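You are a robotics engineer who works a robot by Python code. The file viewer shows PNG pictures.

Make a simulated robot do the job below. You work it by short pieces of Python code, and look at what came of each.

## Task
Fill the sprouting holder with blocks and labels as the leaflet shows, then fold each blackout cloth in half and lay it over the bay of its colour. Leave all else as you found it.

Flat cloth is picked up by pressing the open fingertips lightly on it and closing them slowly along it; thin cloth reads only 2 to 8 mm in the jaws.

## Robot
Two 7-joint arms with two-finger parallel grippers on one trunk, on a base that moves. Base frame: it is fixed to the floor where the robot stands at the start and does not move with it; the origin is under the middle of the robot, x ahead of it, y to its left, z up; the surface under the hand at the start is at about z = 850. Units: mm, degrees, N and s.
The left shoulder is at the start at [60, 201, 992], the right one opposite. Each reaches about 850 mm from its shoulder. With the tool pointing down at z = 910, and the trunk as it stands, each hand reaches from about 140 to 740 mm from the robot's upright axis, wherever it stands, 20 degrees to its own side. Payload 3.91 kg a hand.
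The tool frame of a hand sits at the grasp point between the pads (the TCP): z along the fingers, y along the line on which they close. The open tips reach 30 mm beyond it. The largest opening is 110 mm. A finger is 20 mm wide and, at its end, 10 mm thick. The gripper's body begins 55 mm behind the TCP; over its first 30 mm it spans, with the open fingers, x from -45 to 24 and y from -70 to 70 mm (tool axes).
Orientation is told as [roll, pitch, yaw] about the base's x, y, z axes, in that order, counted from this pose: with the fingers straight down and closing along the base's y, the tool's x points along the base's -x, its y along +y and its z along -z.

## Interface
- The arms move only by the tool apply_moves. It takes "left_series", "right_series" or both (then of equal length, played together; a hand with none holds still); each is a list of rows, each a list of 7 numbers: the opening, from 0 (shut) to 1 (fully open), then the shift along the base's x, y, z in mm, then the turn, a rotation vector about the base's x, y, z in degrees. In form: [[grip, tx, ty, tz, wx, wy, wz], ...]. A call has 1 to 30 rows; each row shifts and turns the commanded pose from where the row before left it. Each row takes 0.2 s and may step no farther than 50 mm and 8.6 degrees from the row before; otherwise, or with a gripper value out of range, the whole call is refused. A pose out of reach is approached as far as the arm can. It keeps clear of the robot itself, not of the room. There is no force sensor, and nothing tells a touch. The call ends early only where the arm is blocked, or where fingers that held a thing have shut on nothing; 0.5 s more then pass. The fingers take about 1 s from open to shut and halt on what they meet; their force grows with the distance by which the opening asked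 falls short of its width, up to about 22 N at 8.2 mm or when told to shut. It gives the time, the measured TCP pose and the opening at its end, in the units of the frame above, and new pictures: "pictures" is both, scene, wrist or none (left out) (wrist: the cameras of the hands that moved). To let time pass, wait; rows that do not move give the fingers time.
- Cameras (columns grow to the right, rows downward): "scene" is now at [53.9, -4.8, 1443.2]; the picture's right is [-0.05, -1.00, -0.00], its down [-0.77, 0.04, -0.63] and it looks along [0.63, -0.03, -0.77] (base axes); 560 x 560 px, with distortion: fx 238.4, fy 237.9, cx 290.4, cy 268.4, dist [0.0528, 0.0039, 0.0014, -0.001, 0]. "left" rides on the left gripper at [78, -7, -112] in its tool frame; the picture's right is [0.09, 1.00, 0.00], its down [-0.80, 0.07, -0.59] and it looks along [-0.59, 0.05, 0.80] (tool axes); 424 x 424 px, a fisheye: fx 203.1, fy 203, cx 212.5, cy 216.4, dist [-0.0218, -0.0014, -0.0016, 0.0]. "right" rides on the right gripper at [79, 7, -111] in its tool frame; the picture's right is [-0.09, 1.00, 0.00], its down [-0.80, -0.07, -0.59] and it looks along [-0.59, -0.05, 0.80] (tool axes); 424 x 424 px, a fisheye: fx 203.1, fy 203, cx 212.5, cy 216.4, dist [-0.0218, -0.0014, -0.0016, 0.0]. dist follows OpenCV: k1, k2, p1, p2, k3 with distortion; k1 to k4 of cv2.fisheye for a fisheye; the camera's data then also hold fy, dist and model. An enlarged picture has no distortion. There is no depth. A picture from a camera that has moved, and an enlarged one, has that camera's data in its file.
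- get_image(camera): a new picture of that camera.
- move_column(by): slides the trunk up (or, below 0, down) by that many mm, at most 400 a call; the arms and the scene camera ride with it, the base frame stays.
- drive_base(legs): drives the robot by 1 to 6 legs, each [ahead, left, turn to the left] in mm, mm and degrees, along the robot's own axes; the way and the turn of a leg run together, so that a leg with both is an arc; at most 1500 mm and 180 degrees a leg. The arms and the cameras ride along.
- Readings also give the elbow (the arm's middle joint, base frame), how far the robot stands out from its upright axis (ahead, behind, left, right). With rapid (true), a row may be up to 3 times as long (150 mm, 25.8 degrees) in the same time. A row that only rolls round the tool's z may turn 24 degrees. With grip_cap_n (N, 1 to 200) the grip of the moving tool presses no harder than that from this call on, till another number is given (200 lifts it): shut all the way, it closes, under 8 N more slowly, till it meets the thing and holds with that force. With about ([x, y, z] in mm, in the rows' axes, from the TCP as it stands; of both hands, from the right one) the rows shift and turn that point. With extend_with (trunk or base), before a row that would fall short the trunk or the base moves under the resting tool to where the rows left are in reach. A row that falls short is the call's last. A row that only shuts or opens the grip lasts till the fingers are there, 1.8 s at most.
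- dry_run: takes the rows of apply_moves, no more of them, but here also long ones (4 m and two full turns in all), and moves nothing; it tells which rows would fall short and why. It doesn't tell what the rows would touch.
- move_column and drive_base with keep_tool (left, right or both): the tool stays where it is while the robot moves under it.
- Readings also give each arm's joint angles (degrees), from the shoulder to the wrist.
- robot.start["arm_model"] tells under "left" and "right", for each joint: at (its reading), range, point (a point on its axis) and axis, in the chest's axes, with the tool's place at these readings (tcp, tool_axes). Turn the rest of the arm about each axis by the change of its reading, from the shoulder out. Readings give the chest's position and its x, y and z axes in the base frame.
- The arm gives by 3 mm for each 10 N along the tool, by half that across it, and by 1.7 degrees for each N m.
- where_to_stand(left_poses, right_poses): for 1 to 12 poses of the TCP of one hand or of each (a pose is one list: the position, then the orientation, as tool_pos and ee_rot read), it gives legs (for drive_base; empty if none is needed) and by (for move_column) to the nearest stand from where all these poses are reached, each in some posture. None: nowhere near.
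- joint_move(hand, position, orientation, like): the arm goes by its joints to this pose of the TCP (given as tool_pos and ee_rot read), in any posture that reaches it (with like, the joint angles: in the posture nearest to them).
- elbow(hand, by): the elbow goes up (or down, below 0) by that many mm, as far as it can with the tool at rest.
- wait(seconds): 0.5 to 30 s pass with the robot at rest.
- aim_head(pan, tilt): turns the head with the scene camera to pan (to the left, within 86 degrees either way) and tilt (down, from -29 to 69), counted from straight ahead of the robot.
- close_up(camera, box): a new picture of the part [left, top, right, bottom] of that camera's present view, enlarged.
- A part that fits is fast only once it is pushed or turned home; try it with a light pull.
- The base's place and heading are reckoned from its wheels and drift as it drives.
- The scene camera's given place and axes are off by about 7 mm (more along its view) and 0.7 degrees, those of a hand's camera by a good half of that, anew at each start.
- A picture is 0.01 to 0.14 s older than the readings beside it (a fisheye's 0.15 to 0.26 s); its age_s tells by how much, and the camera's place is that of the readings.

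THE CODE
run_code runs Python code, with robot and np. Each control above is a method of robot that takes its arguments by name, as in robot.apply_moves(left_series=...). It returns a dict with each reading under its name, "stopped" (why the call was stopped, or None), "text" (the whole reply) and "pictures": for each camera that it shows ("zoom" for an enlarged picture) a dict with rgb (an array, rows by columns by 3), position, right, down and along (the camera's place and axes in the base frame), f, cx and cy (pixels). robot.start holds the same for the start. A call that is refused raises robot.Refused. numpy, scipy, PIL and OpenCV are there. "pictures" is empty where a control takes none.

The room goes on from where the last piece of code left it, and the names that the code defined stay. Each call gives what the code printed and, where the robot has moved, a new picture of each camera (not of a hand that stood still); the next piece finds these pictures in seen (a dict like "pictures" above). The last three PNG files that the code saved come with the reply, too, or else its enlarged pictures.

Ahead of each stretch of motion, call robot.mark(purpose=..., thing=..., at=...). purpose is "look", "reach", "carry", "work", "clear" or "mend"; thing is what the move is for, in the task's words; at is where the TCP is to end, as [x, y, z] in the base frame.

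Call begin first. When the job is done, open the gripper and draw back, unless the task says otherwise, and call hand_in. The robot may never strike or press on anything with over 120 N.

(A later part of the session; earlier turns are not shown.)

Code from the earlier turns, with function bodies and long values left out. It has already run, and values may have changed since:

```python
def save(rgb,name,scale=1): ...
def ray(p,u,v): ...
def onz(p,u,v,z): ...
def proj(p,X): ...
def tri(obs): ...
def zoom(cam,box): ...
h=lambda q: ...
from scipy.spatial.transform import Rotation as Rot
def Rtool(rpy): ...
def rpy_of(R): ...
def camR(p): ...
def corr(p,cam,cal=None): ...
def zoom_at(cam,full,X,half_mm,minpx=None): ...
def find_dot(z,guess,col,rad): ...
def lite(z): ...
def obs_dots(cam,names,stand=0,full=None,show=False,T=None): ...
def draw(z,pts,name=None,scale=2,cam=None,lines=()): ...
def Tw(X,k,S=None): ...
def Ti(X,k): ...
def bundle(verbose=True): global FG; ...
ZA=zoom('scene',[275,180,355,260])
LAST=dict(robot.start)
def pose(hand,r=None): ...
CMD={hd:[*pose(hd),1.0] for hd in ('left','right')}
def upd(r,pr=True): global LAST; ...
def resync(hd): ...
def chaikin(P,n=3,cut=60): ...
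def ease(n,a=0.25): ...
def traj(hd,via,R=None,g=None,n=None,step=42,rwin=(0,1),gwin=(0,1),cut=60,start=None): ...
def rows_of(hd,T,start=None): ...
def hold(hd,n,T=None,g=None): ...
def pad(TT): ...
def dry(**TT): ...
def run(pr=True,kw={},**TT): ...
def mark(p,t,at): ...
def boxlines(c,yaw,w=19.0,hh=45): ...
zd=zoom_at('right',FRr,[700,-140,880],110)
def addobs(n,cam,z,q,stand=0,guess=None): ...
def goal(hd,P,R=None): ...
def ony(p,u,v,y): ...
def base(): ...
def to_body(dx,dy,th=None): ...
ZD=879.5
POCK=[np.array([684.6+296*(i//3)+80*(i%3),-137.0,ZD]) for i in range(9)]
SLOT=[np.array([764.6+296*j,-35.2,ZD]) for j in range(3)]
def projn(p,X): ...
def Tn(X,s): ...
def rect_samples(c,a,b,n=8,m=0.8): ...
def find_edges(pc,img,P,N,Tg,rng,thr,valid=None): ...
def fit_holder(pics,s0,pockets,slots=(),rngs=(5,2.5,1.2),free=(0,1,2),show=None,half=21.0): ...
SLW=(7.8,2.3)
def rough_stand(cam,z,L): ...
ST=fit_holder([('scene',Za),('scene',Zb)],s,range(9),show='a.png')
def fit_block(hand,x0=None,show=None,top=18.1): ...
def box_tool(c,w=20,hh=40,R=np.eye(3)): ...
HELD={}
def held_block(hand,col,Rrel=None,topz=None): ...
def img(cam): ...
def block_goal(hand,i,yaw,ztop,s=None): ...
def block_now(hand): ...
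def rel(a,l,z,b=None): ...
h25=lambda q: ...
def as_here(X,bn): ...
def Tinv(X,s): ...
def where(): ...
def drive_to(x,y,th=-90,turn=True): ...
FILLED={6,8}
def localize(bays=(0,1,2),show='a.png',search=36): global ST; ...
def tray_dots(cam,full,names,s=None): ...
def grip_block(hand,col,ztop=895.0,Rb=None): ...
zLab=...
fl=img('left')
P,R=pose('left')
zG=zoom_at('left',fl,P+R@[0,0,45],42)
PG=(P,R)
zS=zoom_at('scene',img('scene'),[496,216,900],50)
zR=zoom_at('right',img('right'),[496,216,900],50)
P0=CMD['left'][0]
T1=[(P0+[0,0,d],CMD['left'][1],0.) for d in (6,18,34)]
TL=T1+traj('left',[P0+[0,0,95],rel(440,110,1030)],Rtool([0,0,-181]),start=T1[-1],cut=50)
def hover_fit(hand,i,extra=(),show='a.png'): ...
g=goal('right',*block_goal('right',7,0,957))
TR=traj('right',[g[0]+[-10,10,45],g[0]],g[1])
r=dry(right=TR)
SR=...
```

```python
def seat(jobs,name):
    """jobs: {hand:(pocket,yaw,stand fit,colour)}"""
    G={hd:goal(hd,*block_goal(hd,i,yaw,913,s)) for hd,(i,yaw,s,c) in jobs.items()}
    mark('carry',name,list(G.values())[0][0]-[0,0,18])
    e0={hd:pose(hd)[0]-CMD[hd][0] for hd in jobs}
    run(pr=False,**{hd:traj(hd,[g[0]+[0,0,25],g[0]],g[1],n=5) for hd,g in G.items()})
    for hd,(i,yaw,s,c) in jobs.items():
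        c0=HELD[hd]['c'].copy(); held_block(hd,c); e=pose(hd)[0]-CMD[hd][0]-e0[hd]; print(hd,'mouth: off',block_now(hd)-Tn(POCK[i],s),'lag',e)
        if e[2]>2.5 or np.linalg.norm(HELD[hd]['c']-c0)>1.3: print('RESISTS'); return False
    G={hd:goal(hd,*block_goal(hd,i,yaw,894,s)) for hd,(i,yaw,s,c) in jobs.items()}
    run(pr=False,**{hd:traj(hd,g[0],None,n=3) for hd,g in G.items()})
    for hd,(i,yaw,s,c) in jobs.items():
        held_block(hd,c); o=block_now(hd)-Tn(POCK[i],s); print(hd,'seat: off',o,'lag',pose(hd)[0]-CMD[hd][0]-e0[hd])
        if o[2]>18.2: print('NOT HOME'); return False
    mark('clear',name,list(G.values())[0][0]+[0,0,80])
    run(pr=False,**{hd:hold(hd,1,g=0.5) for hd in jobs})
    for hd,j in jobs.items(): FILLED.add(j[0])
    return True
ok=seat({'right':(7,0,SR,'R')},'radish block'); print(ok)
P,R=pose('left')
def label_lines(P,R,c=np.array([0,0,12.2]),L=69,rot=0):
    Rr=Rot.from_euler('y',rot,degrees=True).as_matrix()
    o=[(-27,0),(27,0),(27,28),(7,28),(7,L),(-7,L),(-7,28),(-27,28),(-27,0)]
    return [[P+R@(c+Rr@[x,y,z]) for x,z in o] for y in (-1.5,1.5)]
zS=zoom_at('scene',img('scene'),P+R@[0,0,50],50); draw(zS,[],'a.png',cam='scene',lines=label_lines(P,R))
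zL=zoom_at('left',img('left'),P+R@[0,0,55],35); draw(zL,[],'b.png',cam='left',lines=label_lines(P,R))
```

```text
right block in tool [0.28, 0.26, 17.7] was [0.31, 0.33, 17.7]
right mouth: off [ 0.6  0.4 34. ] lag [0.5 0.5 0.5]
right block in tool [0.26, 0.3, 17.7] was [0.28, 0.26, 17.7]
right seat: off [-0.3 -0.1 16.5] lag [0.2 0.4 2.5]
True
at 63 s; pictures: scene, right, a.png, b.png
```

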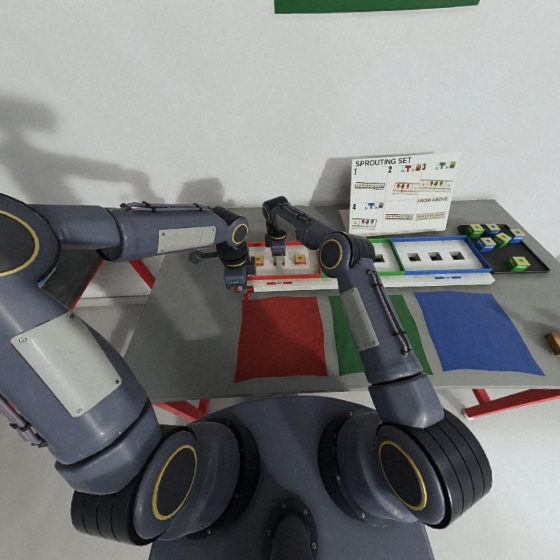

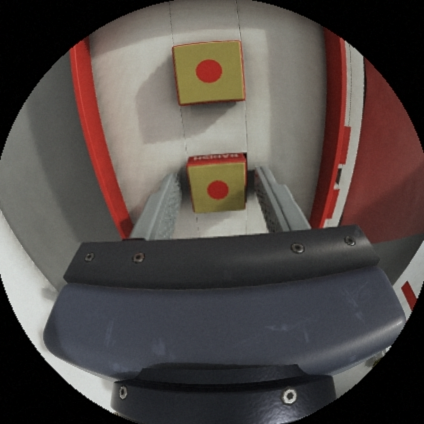

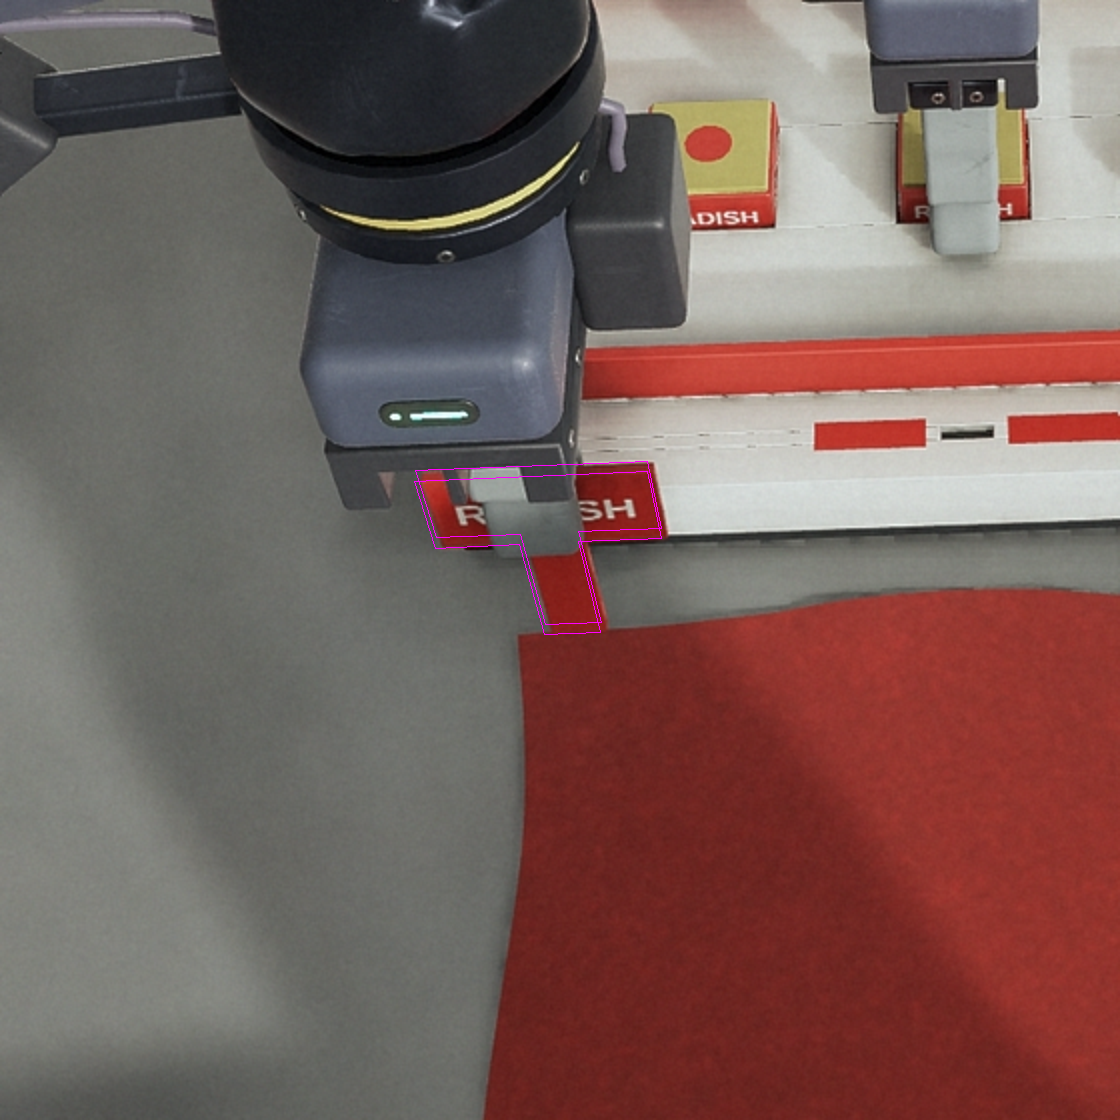

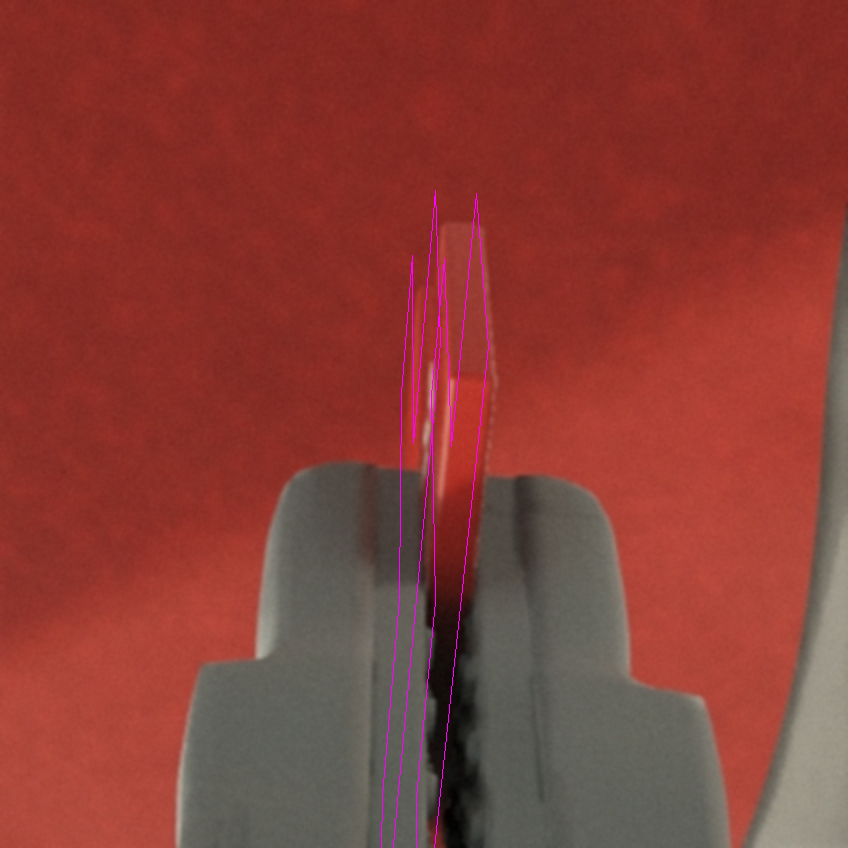

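```python
def in_tool(z,cam,P,R):
    pc=corr(z,cam); pt=dict(pc); pt['position']=R.T@(pc['position']-P)
    for k_ in ('right','down','along'): pt[k_]=R.T@pc[k_]
    return pt
def ony(p,u,v,y):
    d=ray(p,u,v); o=np.array(p['position']); return o+d*(y-o[1])/d[1]
tg=in_tool(zG,'left',*PG); tl=in_tool(zL,'left',P,R); ts=in_tool(zS,'scene',P,R)
print('grasp top corner',onz(tg,*h((459,358)),12.2),'bottom',onz(tg,*h((455,236)),40.2))
print('now top corner',onz(tl,*h((472,379)),12.2),'bottom',onz(tl,*h((462,223)),40.2),'stem',onz(tl,*h((417,288)),81))
print('two-view top corner',tri([(corr(zLab,'left'),*h((444,275))),(corr(zG,'left'),*h((459,358)))]))
print('slot end at grasp',onz(tg,*h((416,338)),934.4-875))
save(zS['rgb'][215:335,195:345],'a.png',7)
g_=zL['rgb'].astype(float)[90:260,170:290]; g_=np.clip((g_-g_.mean((0,1)))*3+128,0,255); save(g_,'b.png',6)
```

```text
grasp top corner [24.7  0.4 12.2] bottom [24.7  0.7 40.2]
now top corner [24.8  0.7 12.2] bottom [24.8  0.7 40.2] stem [ 3.9 -0.8 81. ]
two-view top corner (array([527.4, 211.8, 938.8]), [array([ 7.7, -1.4]), array([-9.5,  1.5])])
slot end at grasp [ 6.3 -1.4 59.4]
at 63 s; pictures: a.png, b.png
```

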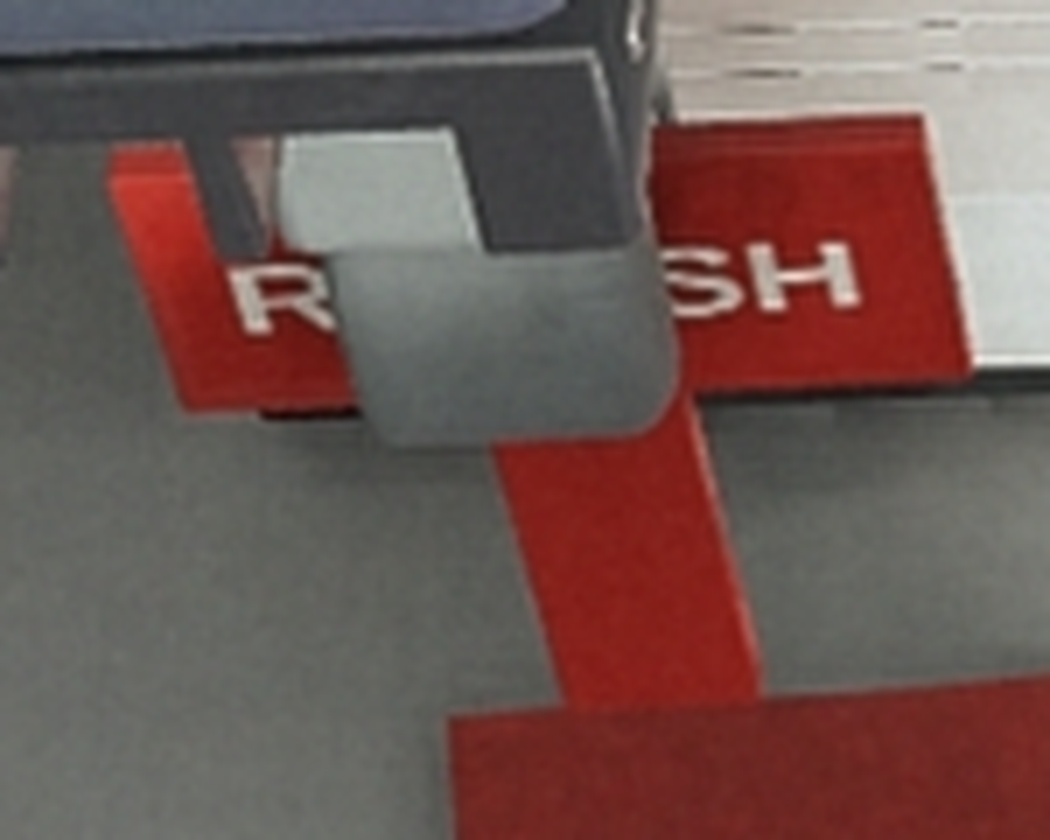

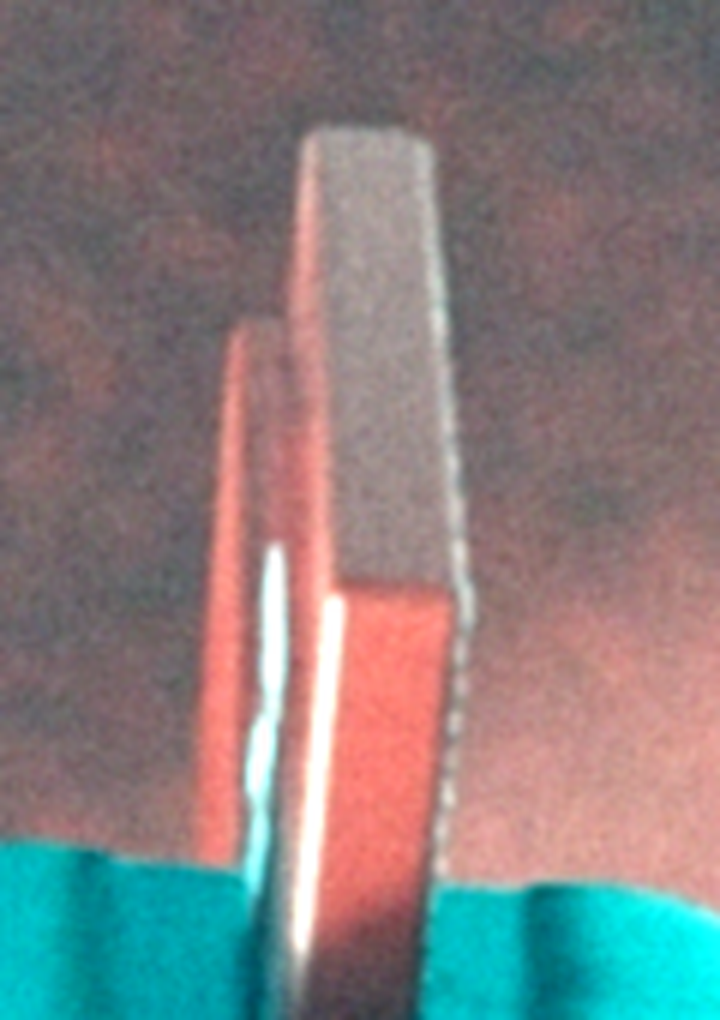

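```python
print('rim',tri([(corr(ZA,'scene'),*h((1041,803))),(corr(zd,'right'),*h((649,247)))]),tri([(corr(ZA,'scene'),*h((251,115))),(corr(zd,'right'),*h((247,511)))]))
STEM={'left':np.array([-2.4,0.7,80.])}
def stem_goal(hand,j,yaw,ztip,s=None):
    s=ST if s is None else s; R=Rtool([0,0,yaw+ST[2]]); X=Tn(SLOT[j],s); X[2]=ztip; return X-R@STEM[hand],R
TR=traj('right',[CMD['right'][0]+[0,0,75],rel(560,-210,1000)],Rtool([0,0,-88]),rwin=(0.2,1),cut=40)
g=goal('left',*stem_goal('left',2,-180,887))
TLm=traj('left',[g[0]+[10,10,50],g[0]],g[1]); TL=hold('left',6)+TLm
r=dry(left=TL,right=TR)
if 'every row' in r['text']:
    mark('carry','radish label',g[0]); run(left=TL,right=TR)
def slot_lines(j,s): return [[Tn(SLOT[j]+[a*SLW[0],b*SLW[1],0],s) for a,b in [(1,1),(1,-1),(-1,-1),(-1,1),(1,1)]]]
def slot_views(hand,j,other=None):
    X=Tn(SLOT[j],ST); V={}
    for cam,nm in ((hand,'a.png'),('scene','b.png'))+(((other,'c.png'),) if other else ()):
        z=zoom_at(cam,img(cam),X+[0,0,3],20); V[cam]=z; n=z['rgb'].shape[0]; c=proj(corr(z,cam),X).round().astype(int); w=70 if cam=='scene' else 140
        x0,y0=np.clip(c[0]-w,0,n-2*w),np.clip(c[1]-w,0,n-2*w); z2=dict(z); z2['rgb']=z['rgb'][y0:y0+2*w,x0:x0+2*w]; z2['cx']=z['cx']-x0; z2['cy']=z['cy']-y0
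        sc=8 if cam=='scene' else 4; V[cam]=(z2,sc); draw(z2,[],nm,scale=sc)
    return V
V=slot_views('left',2,'right')
```

```text
rim (array([ 616.5, -221.9,  900.1]), [array([ 0., -0.]), array([ 0., -0.])]) (array([913.3, -52.3, 900.4]), [array([ 0.7, -2.4]), array([ 2.3, -0.7])])
dry 17 rows: every row is in reach
t 67.7 stopped None base [1366.9, 519.3, -89.4] chest [1367.2, 514.5, 1110.9]
  left [1393.0, -26.1, 968.1] [0.0, 0.2, -179.4] w 2.0 q [-15.2, 55.5, 11.7, 74.3, -32.1, 63.0, -49.7] elb [1570.0, 191.0, 1316.0]
  right [1160.1, -42.8, 998.8] [-0.1, -0.1, -88.0] w 55.0 q [-6.3, 42.0, -6.4, 78.7, -18.2, 61.0, 9.3] elb [1107.0, 229.0, 1356.0]
  err left [-1.5 -0.1  1.3] [-0.1 -0.3  0.1]
  err right [-2.7  0.1 -1.2] [-0.1  0.1 -0. ]
at 68 s; pictures: scene, right, left, a.png, b.png, c.png
```

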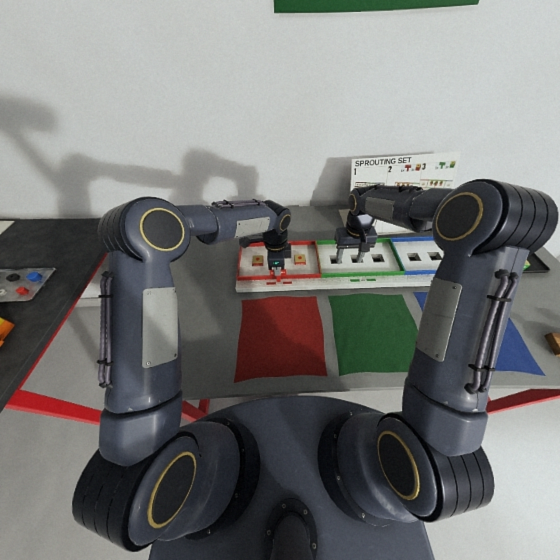

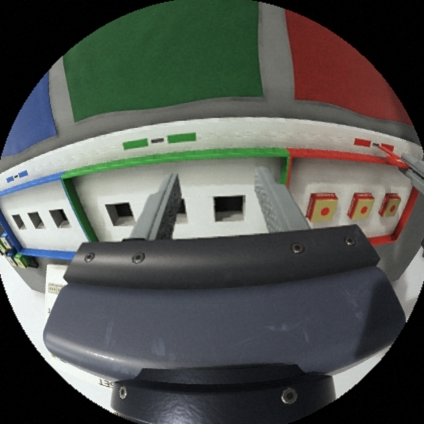

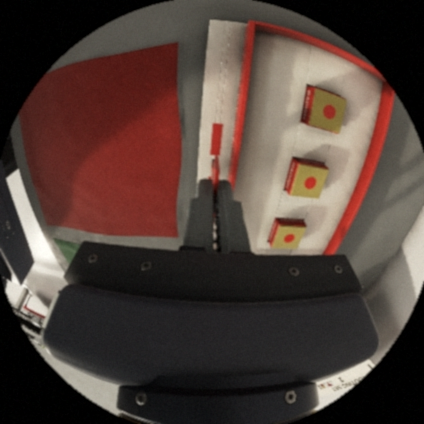

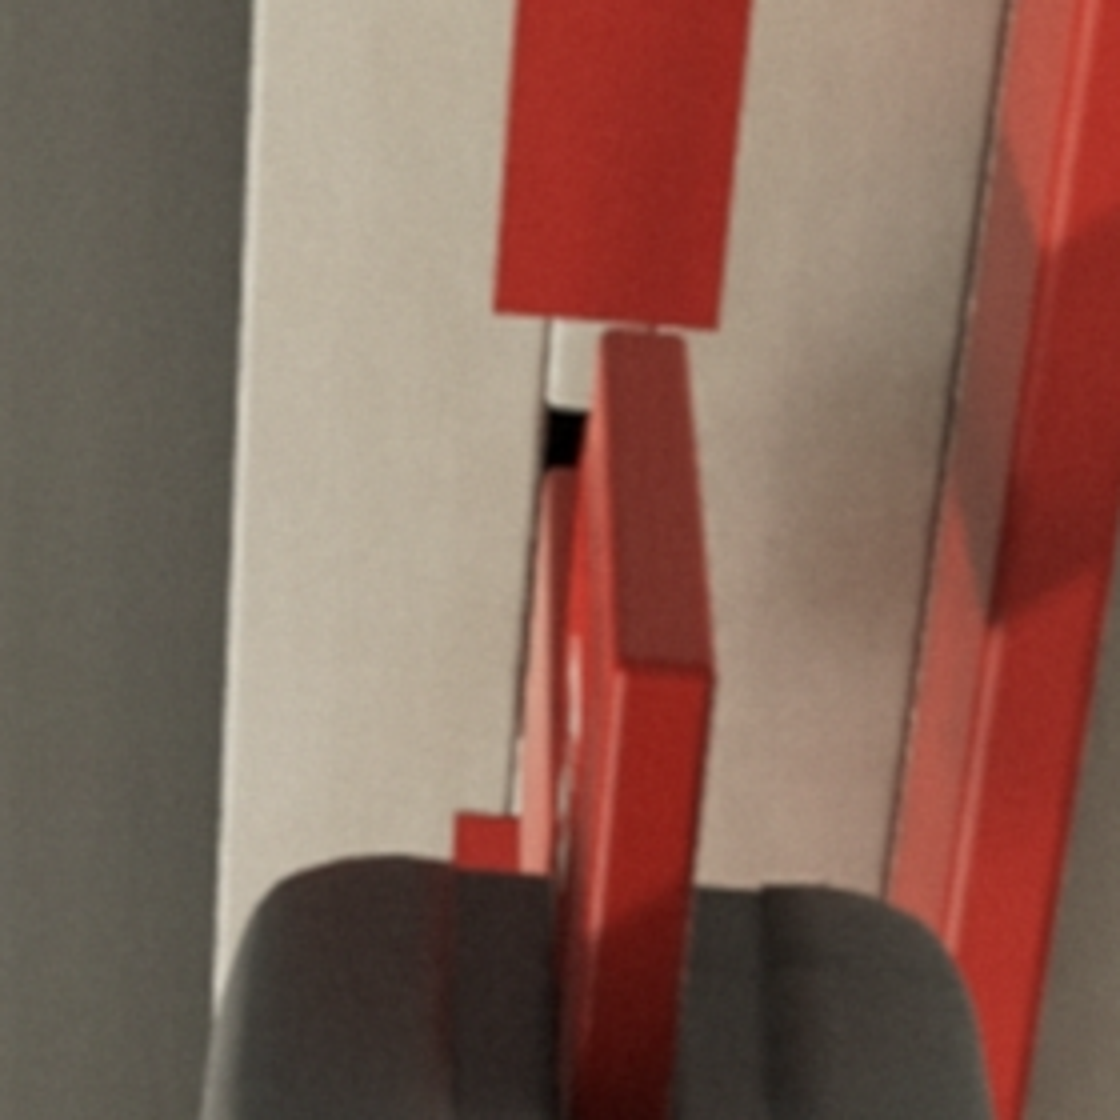

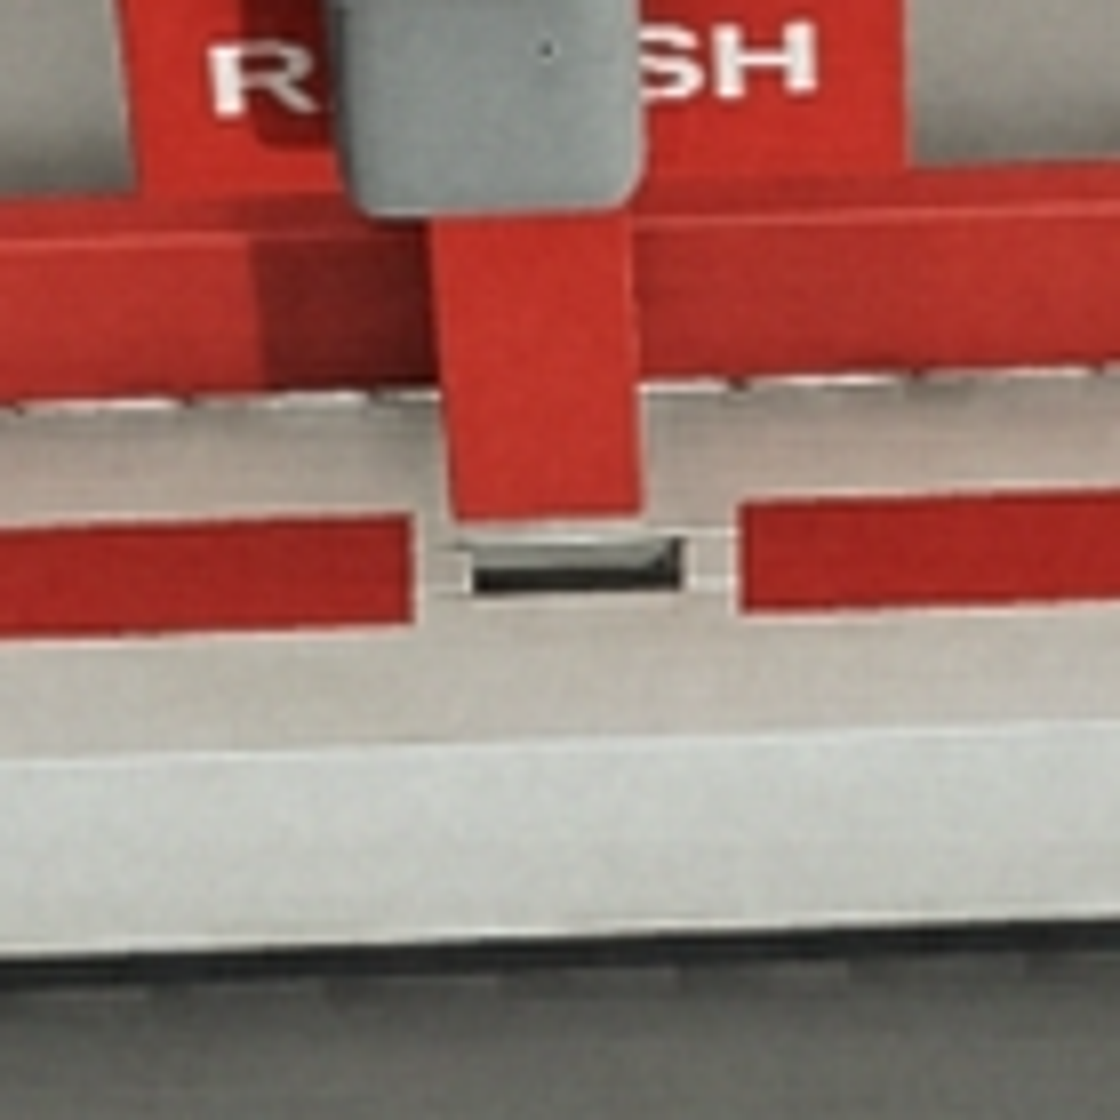

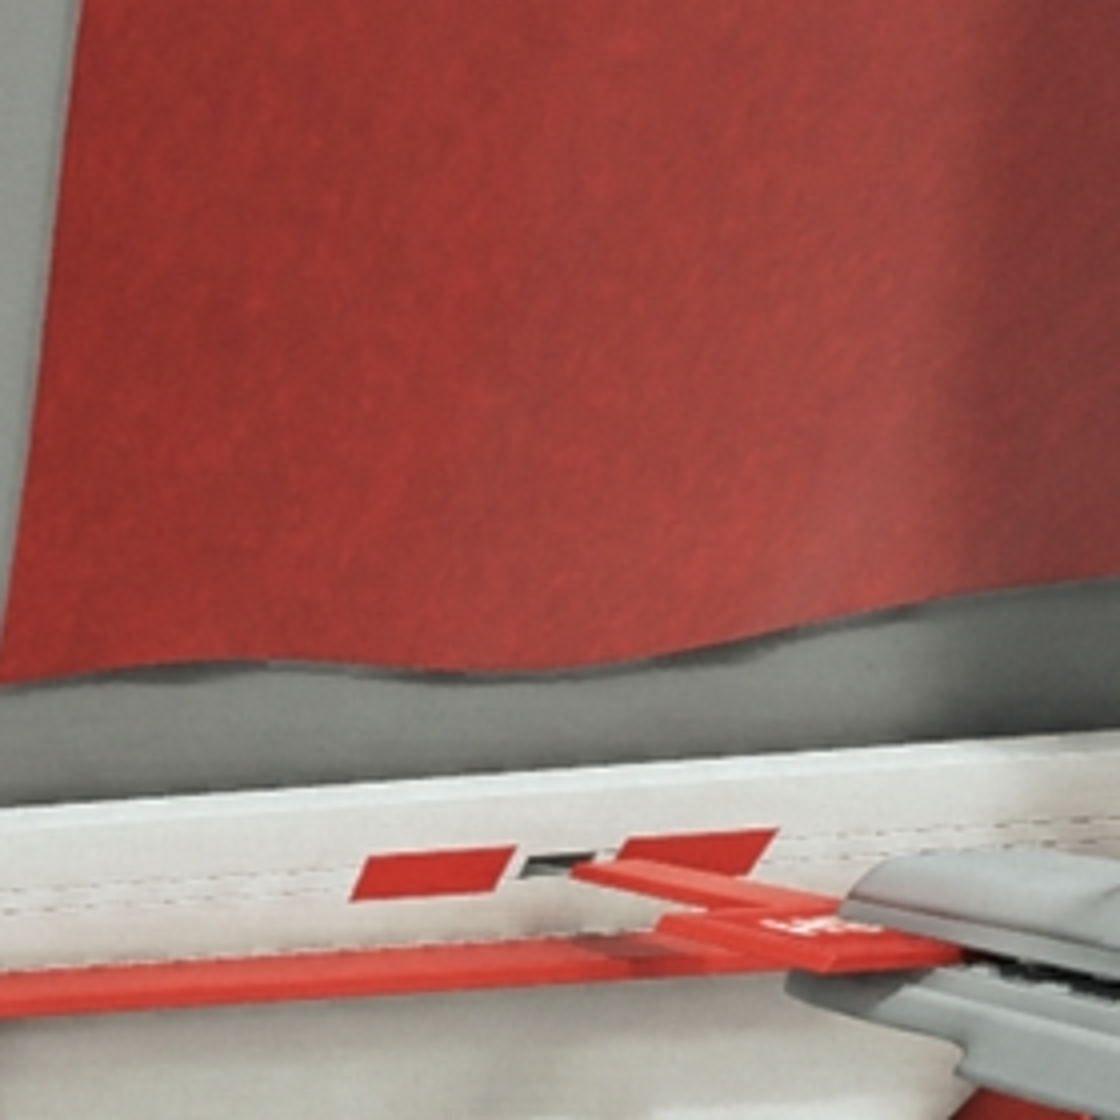

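```python
def stem_offset(V,j,M,sw=(7.0,1.45)):
    """M[cam]=(slot corner marks, stem tip corner marks); a mark is (sx,sy,(u,v)). Gives the tip centre minus the slot centre"""
    rays=[]
    for cam,(sl,stp) in M.items():
        z,sc=V[cam]; pc=corr(z,cam); f=lambda q:((q[0]+.5)/sc-.5,(q[1]+.5)/sc-.5)
        d=[onz(pc,*f(q),ZD)-Tn(SLOT[j]+[a*SLW[0],b*SLW[1],0],ST) for a,b,q in sl]; print(cam,'slot vs map',np.round(d,2).tolist()); d=np.mean(d,0)
        for a,b,q in stp: rays.append((pc['position']-d-Tn(SLOT[j]+[a*sw[0],b*sw[1],0],ST),ray(pc,*f(q))))
    A=np.zeros((3,3));B=np.zeros(3)
    for o,r in rays: m=np.eye(3)-np.outer(r,r); A+=m; B+=m@o
    X=np.linalg.solve(A,B); print('offset',np.round(X,2).tolist(),'res',[np.round((np.eye(3)-np.outer(r,r))@(X-o),2).tolist() for o,r in rays]); return X
off=stem_offset(V,2,{'scene':([(1,1,(473,594)),(-1,1,(685,586))],[(1,1,(455,524)),(-1,1,(644,517))]),
 'left':([(1,1,(547,408))],[(1,1,(551,467))]),
 'right':([(-1,1,(529,857)),(1,1,(596,852)),(-1,-1,(520,878))],[(-1,1,(578,864)),(-1,-1,(571,877))])})
```

```text
scene slot vs map [[-0.84, 0.02, 0.0], [-0.84, -0.02, -0.0]]
left slot vs map [[-0.71, -1.04, 0.0]]
right slot vs map [[-0.28, -0.22, 0.0], [-1.13, -0.11, 0.0], [0.29, -0.11, 0.0]]
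offset [1.78, 1.01, 9.3] res [[0.09, -0.13, 0.1], [-0.13, -0.12, 0.08], [0.15, 0.2, -0.06], [-0.01, 0.15, -0.05], [-0.09, -0.1, -0.07]]
at 68 s; pictures: none, as the robot has not moved
```

```python
mark('work','radish label',CMD['left'][0]+[-1.8,-1,-33])
run(left=traj('left',CMD['left'][0]+[-1.8,-1.0,-7.3],n=2))
V=slot_views('left',2)
```

```text
t 68.6 stopped None base [1366.9, 519.3, -89.4] chest [1367.2, 514.5, 1110.9]
  left [1391.6, -26.6, 960.2] [0.0, 0.2, -179.4] w 2.0 q [-15.2, 56.4, 11.5, 74.3, -32.3, 62.2, -49.4] elb [1568.0, 188.0, 1312.0]
  right [1160.0, -42.8, 998.8] [-0.1, -0.1, -88.0] w 55.0 q [-6.3, 42.0, -6.4, 78.7, -18.2, 61.0, 9.3] elb [1107.0, 229.0, 1356.0]
  err left [-1.1  0.4  0.7] [-0.1 -0.3  0.1]
at 69 s; pictures: scene, left, a.png, b.png
```

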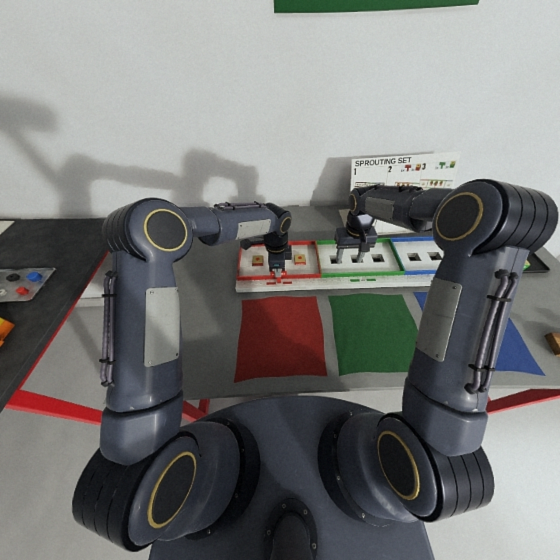

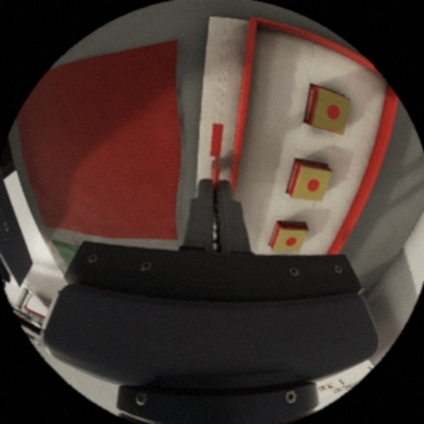

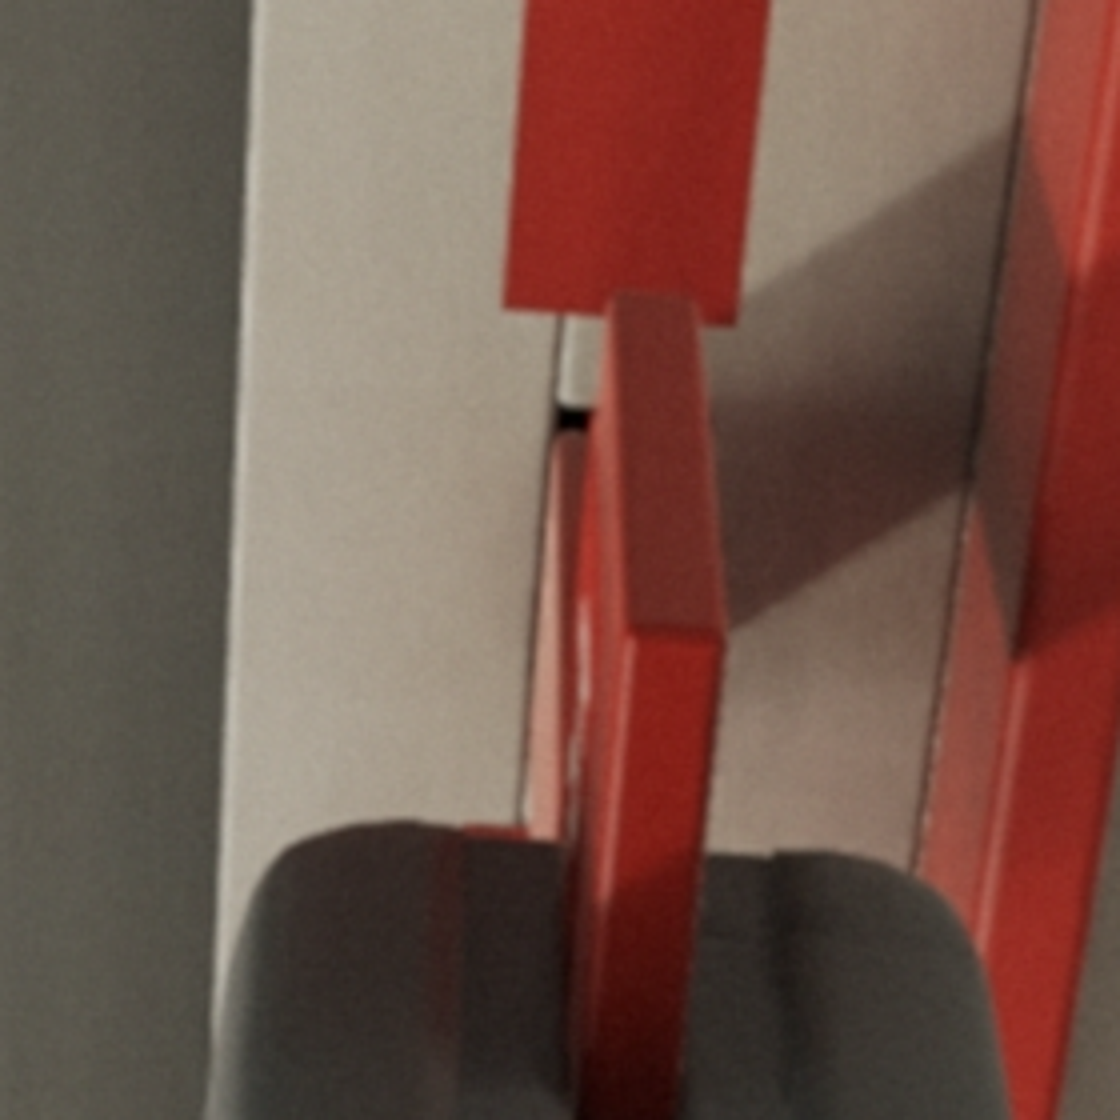

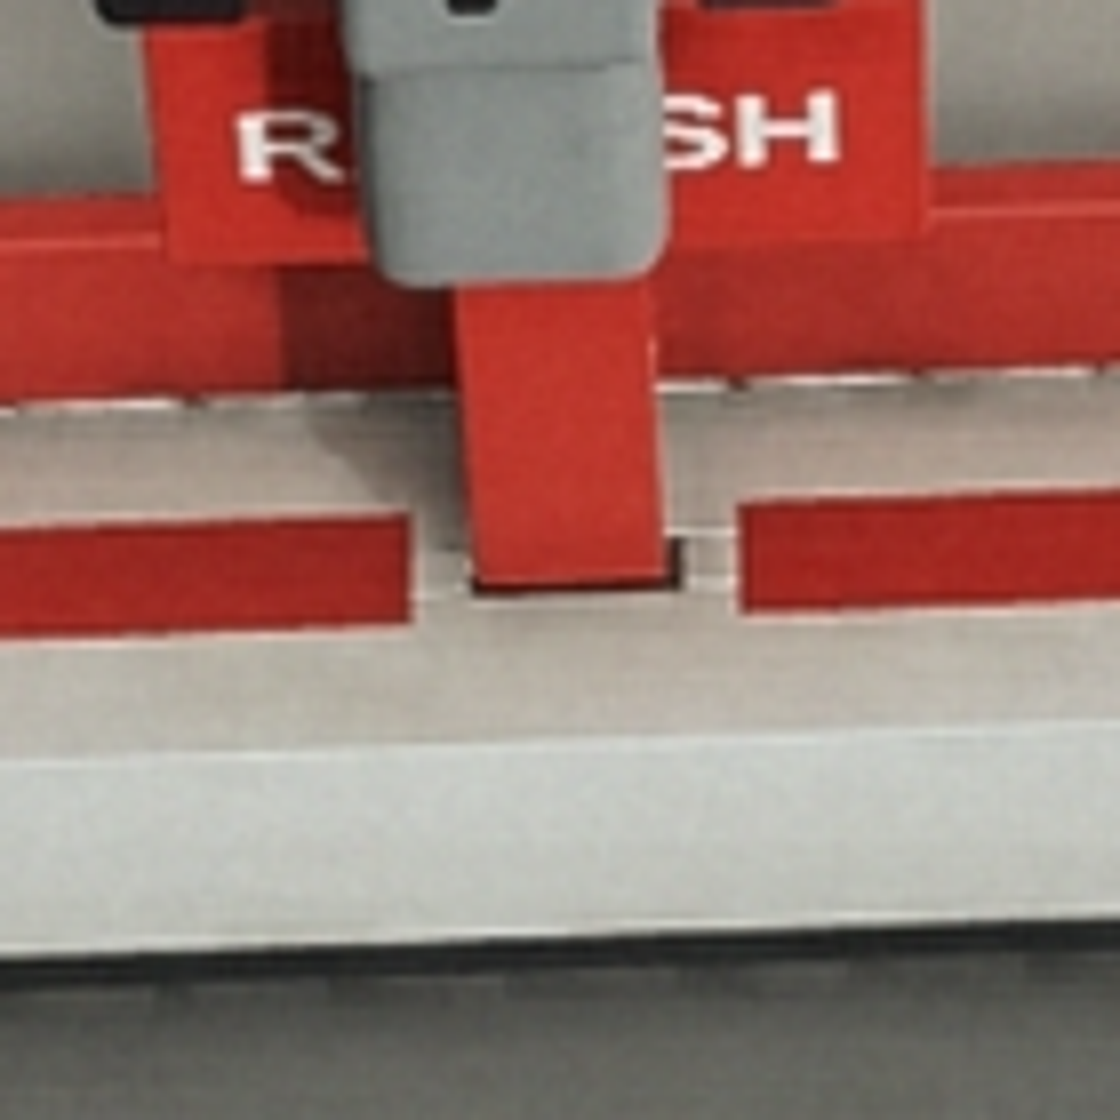

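```python
def push_label(hand,dx,dy,name):
    e0=pose(hand)[0]-CMD[hand][0]; P0,R0_,g0=CMD[hand]
    run(pr=False,**{hand:[(P0+[dx,dy,-0.5],R0_,g0),(P0+[dx,dy,-3.5],R0_,g0),(P0+[dx,dy,-6.5],R0_,g0)]})
    e=pose(hand)[0]-CMD[hand][0]-e0; print('lag',e,'tip z',pose(hand)[0][2]-STEM[hand][2])
    if e[2]>2: print('RESISTS'); return False
    run(pr=False,**{hand:traj(hand,CMD[hand][0]+[0,0,852.5+STEM[hand][2]-(CMD[hand][0][2]+e0[2])],n=3)})
    e=pose(hand)[0]-CMD[hand][0]-e0; print('lag',e,'tip z',pose(hand)[0][2]-STEM[hand][2],'pose',LAST[hand+'_tool_pos'],'w',LAST[hand+'_width']); return True
STEM['left'][2]=79.3
push_label('left',-0.5,-0.6,'radish label')
V=slot_views('left',2)
```

```text
lag [-0.7 -0.5  0.6] tip z 875.0
lag [-0.3  0.2  2.5] tip z 855.0 pose [1390.8, -27.0, 934.3] w 2.0
at 70 s; pictures: scene, left, a.png, b.png
```

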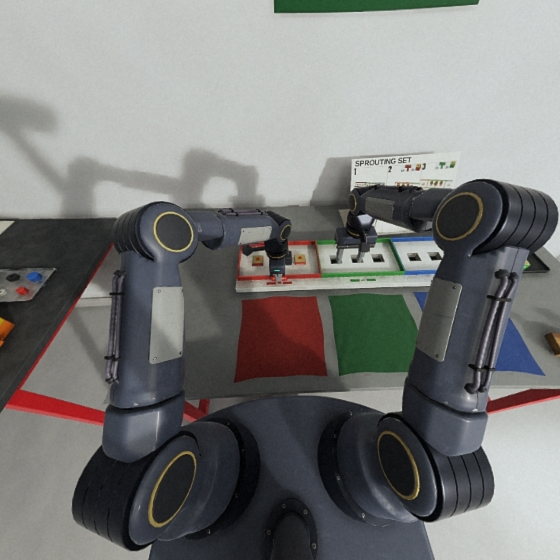

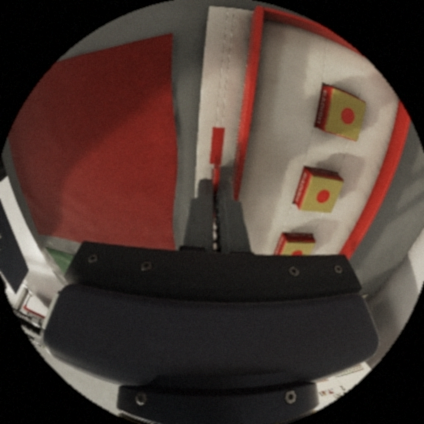

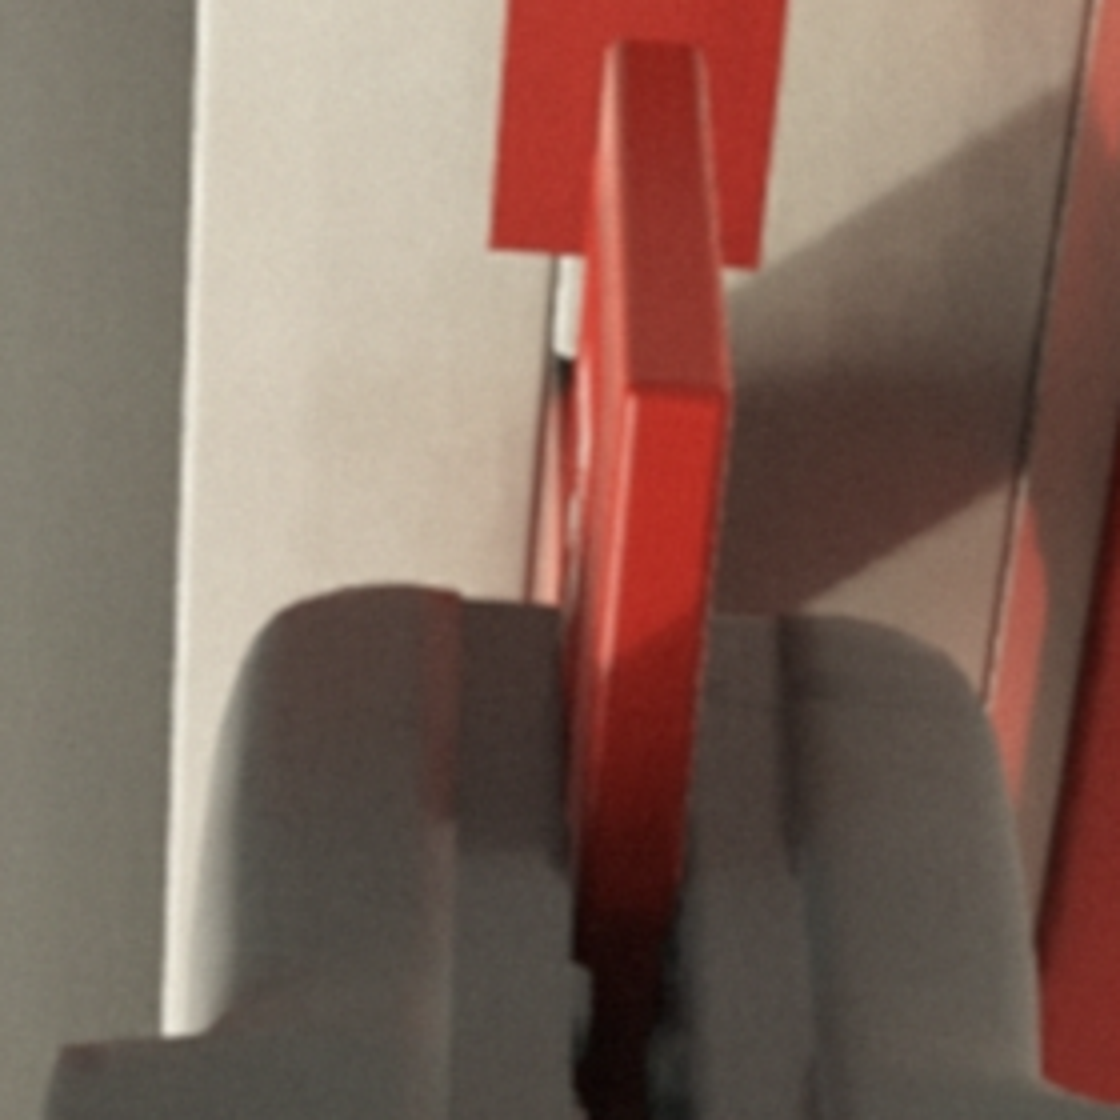

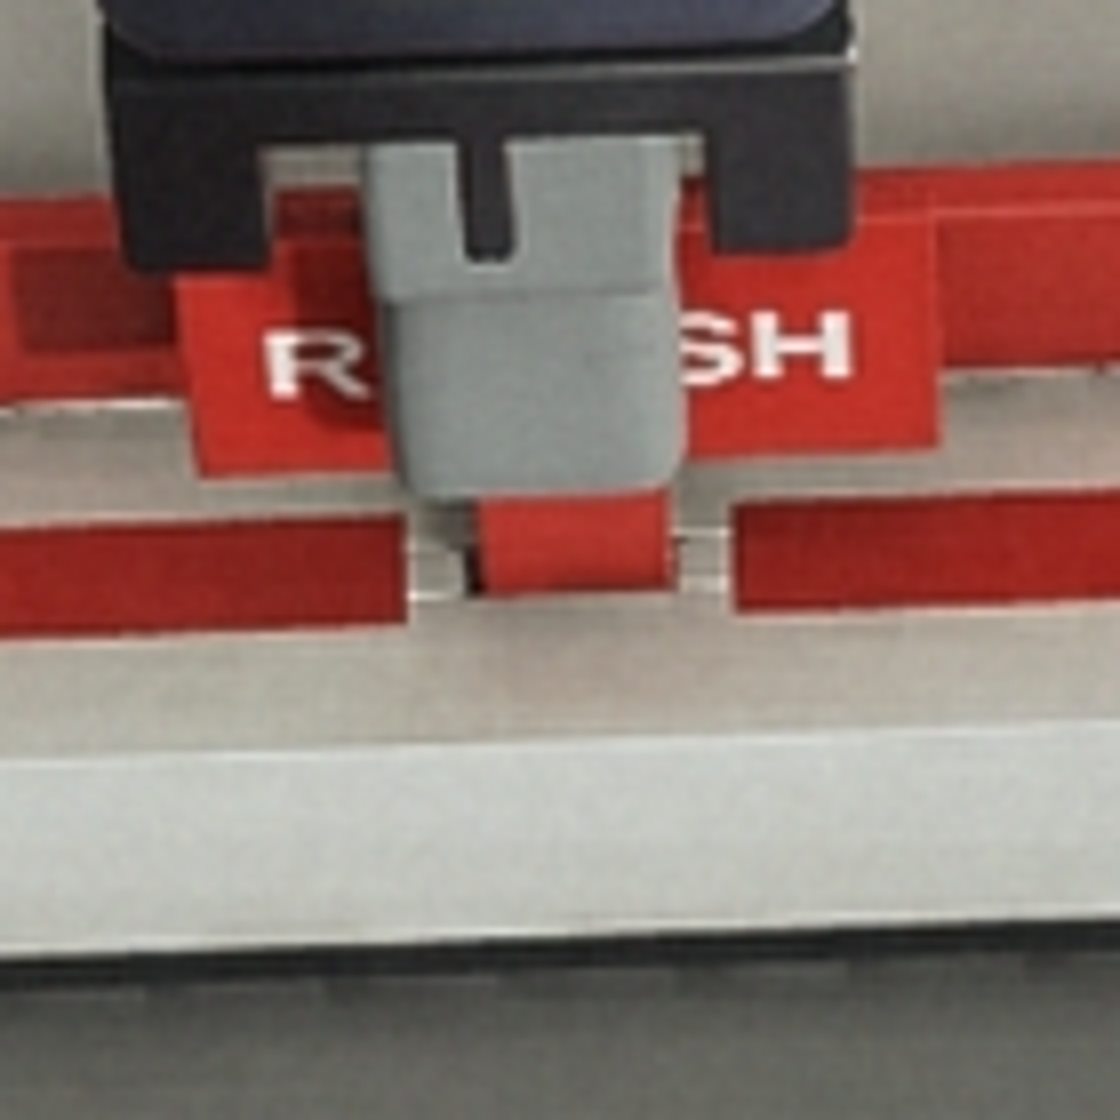

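```python
P0,R0_,g0=CMD['left']; e0=np.array([-1.1,0.4,0.7])
run(pr=False,left=[(P0+[0,0,-3.5],R0_,g0)]*2); print(LAST['left_tool_pos'],pose('left')[0]-CMD['left'][0]-e0)
run(pr=False,left=[(P0+[0,0,1],R0_,g0),(P0+[0,0,4.5],R0_,g0)]); print(LAST['left_tool_pos'],pose('left')[0]-CMD['left'][0]-e0)
V=slot_views('left',2)
```

```text
[1390.7, -27.1, 934.3] [-0.4  0.1  6. ]
[1390.7, -27.5, 936.2] [-0.4 -0.3 -0.1]
at 72 s; pictures: scene, a.png, b.png
```

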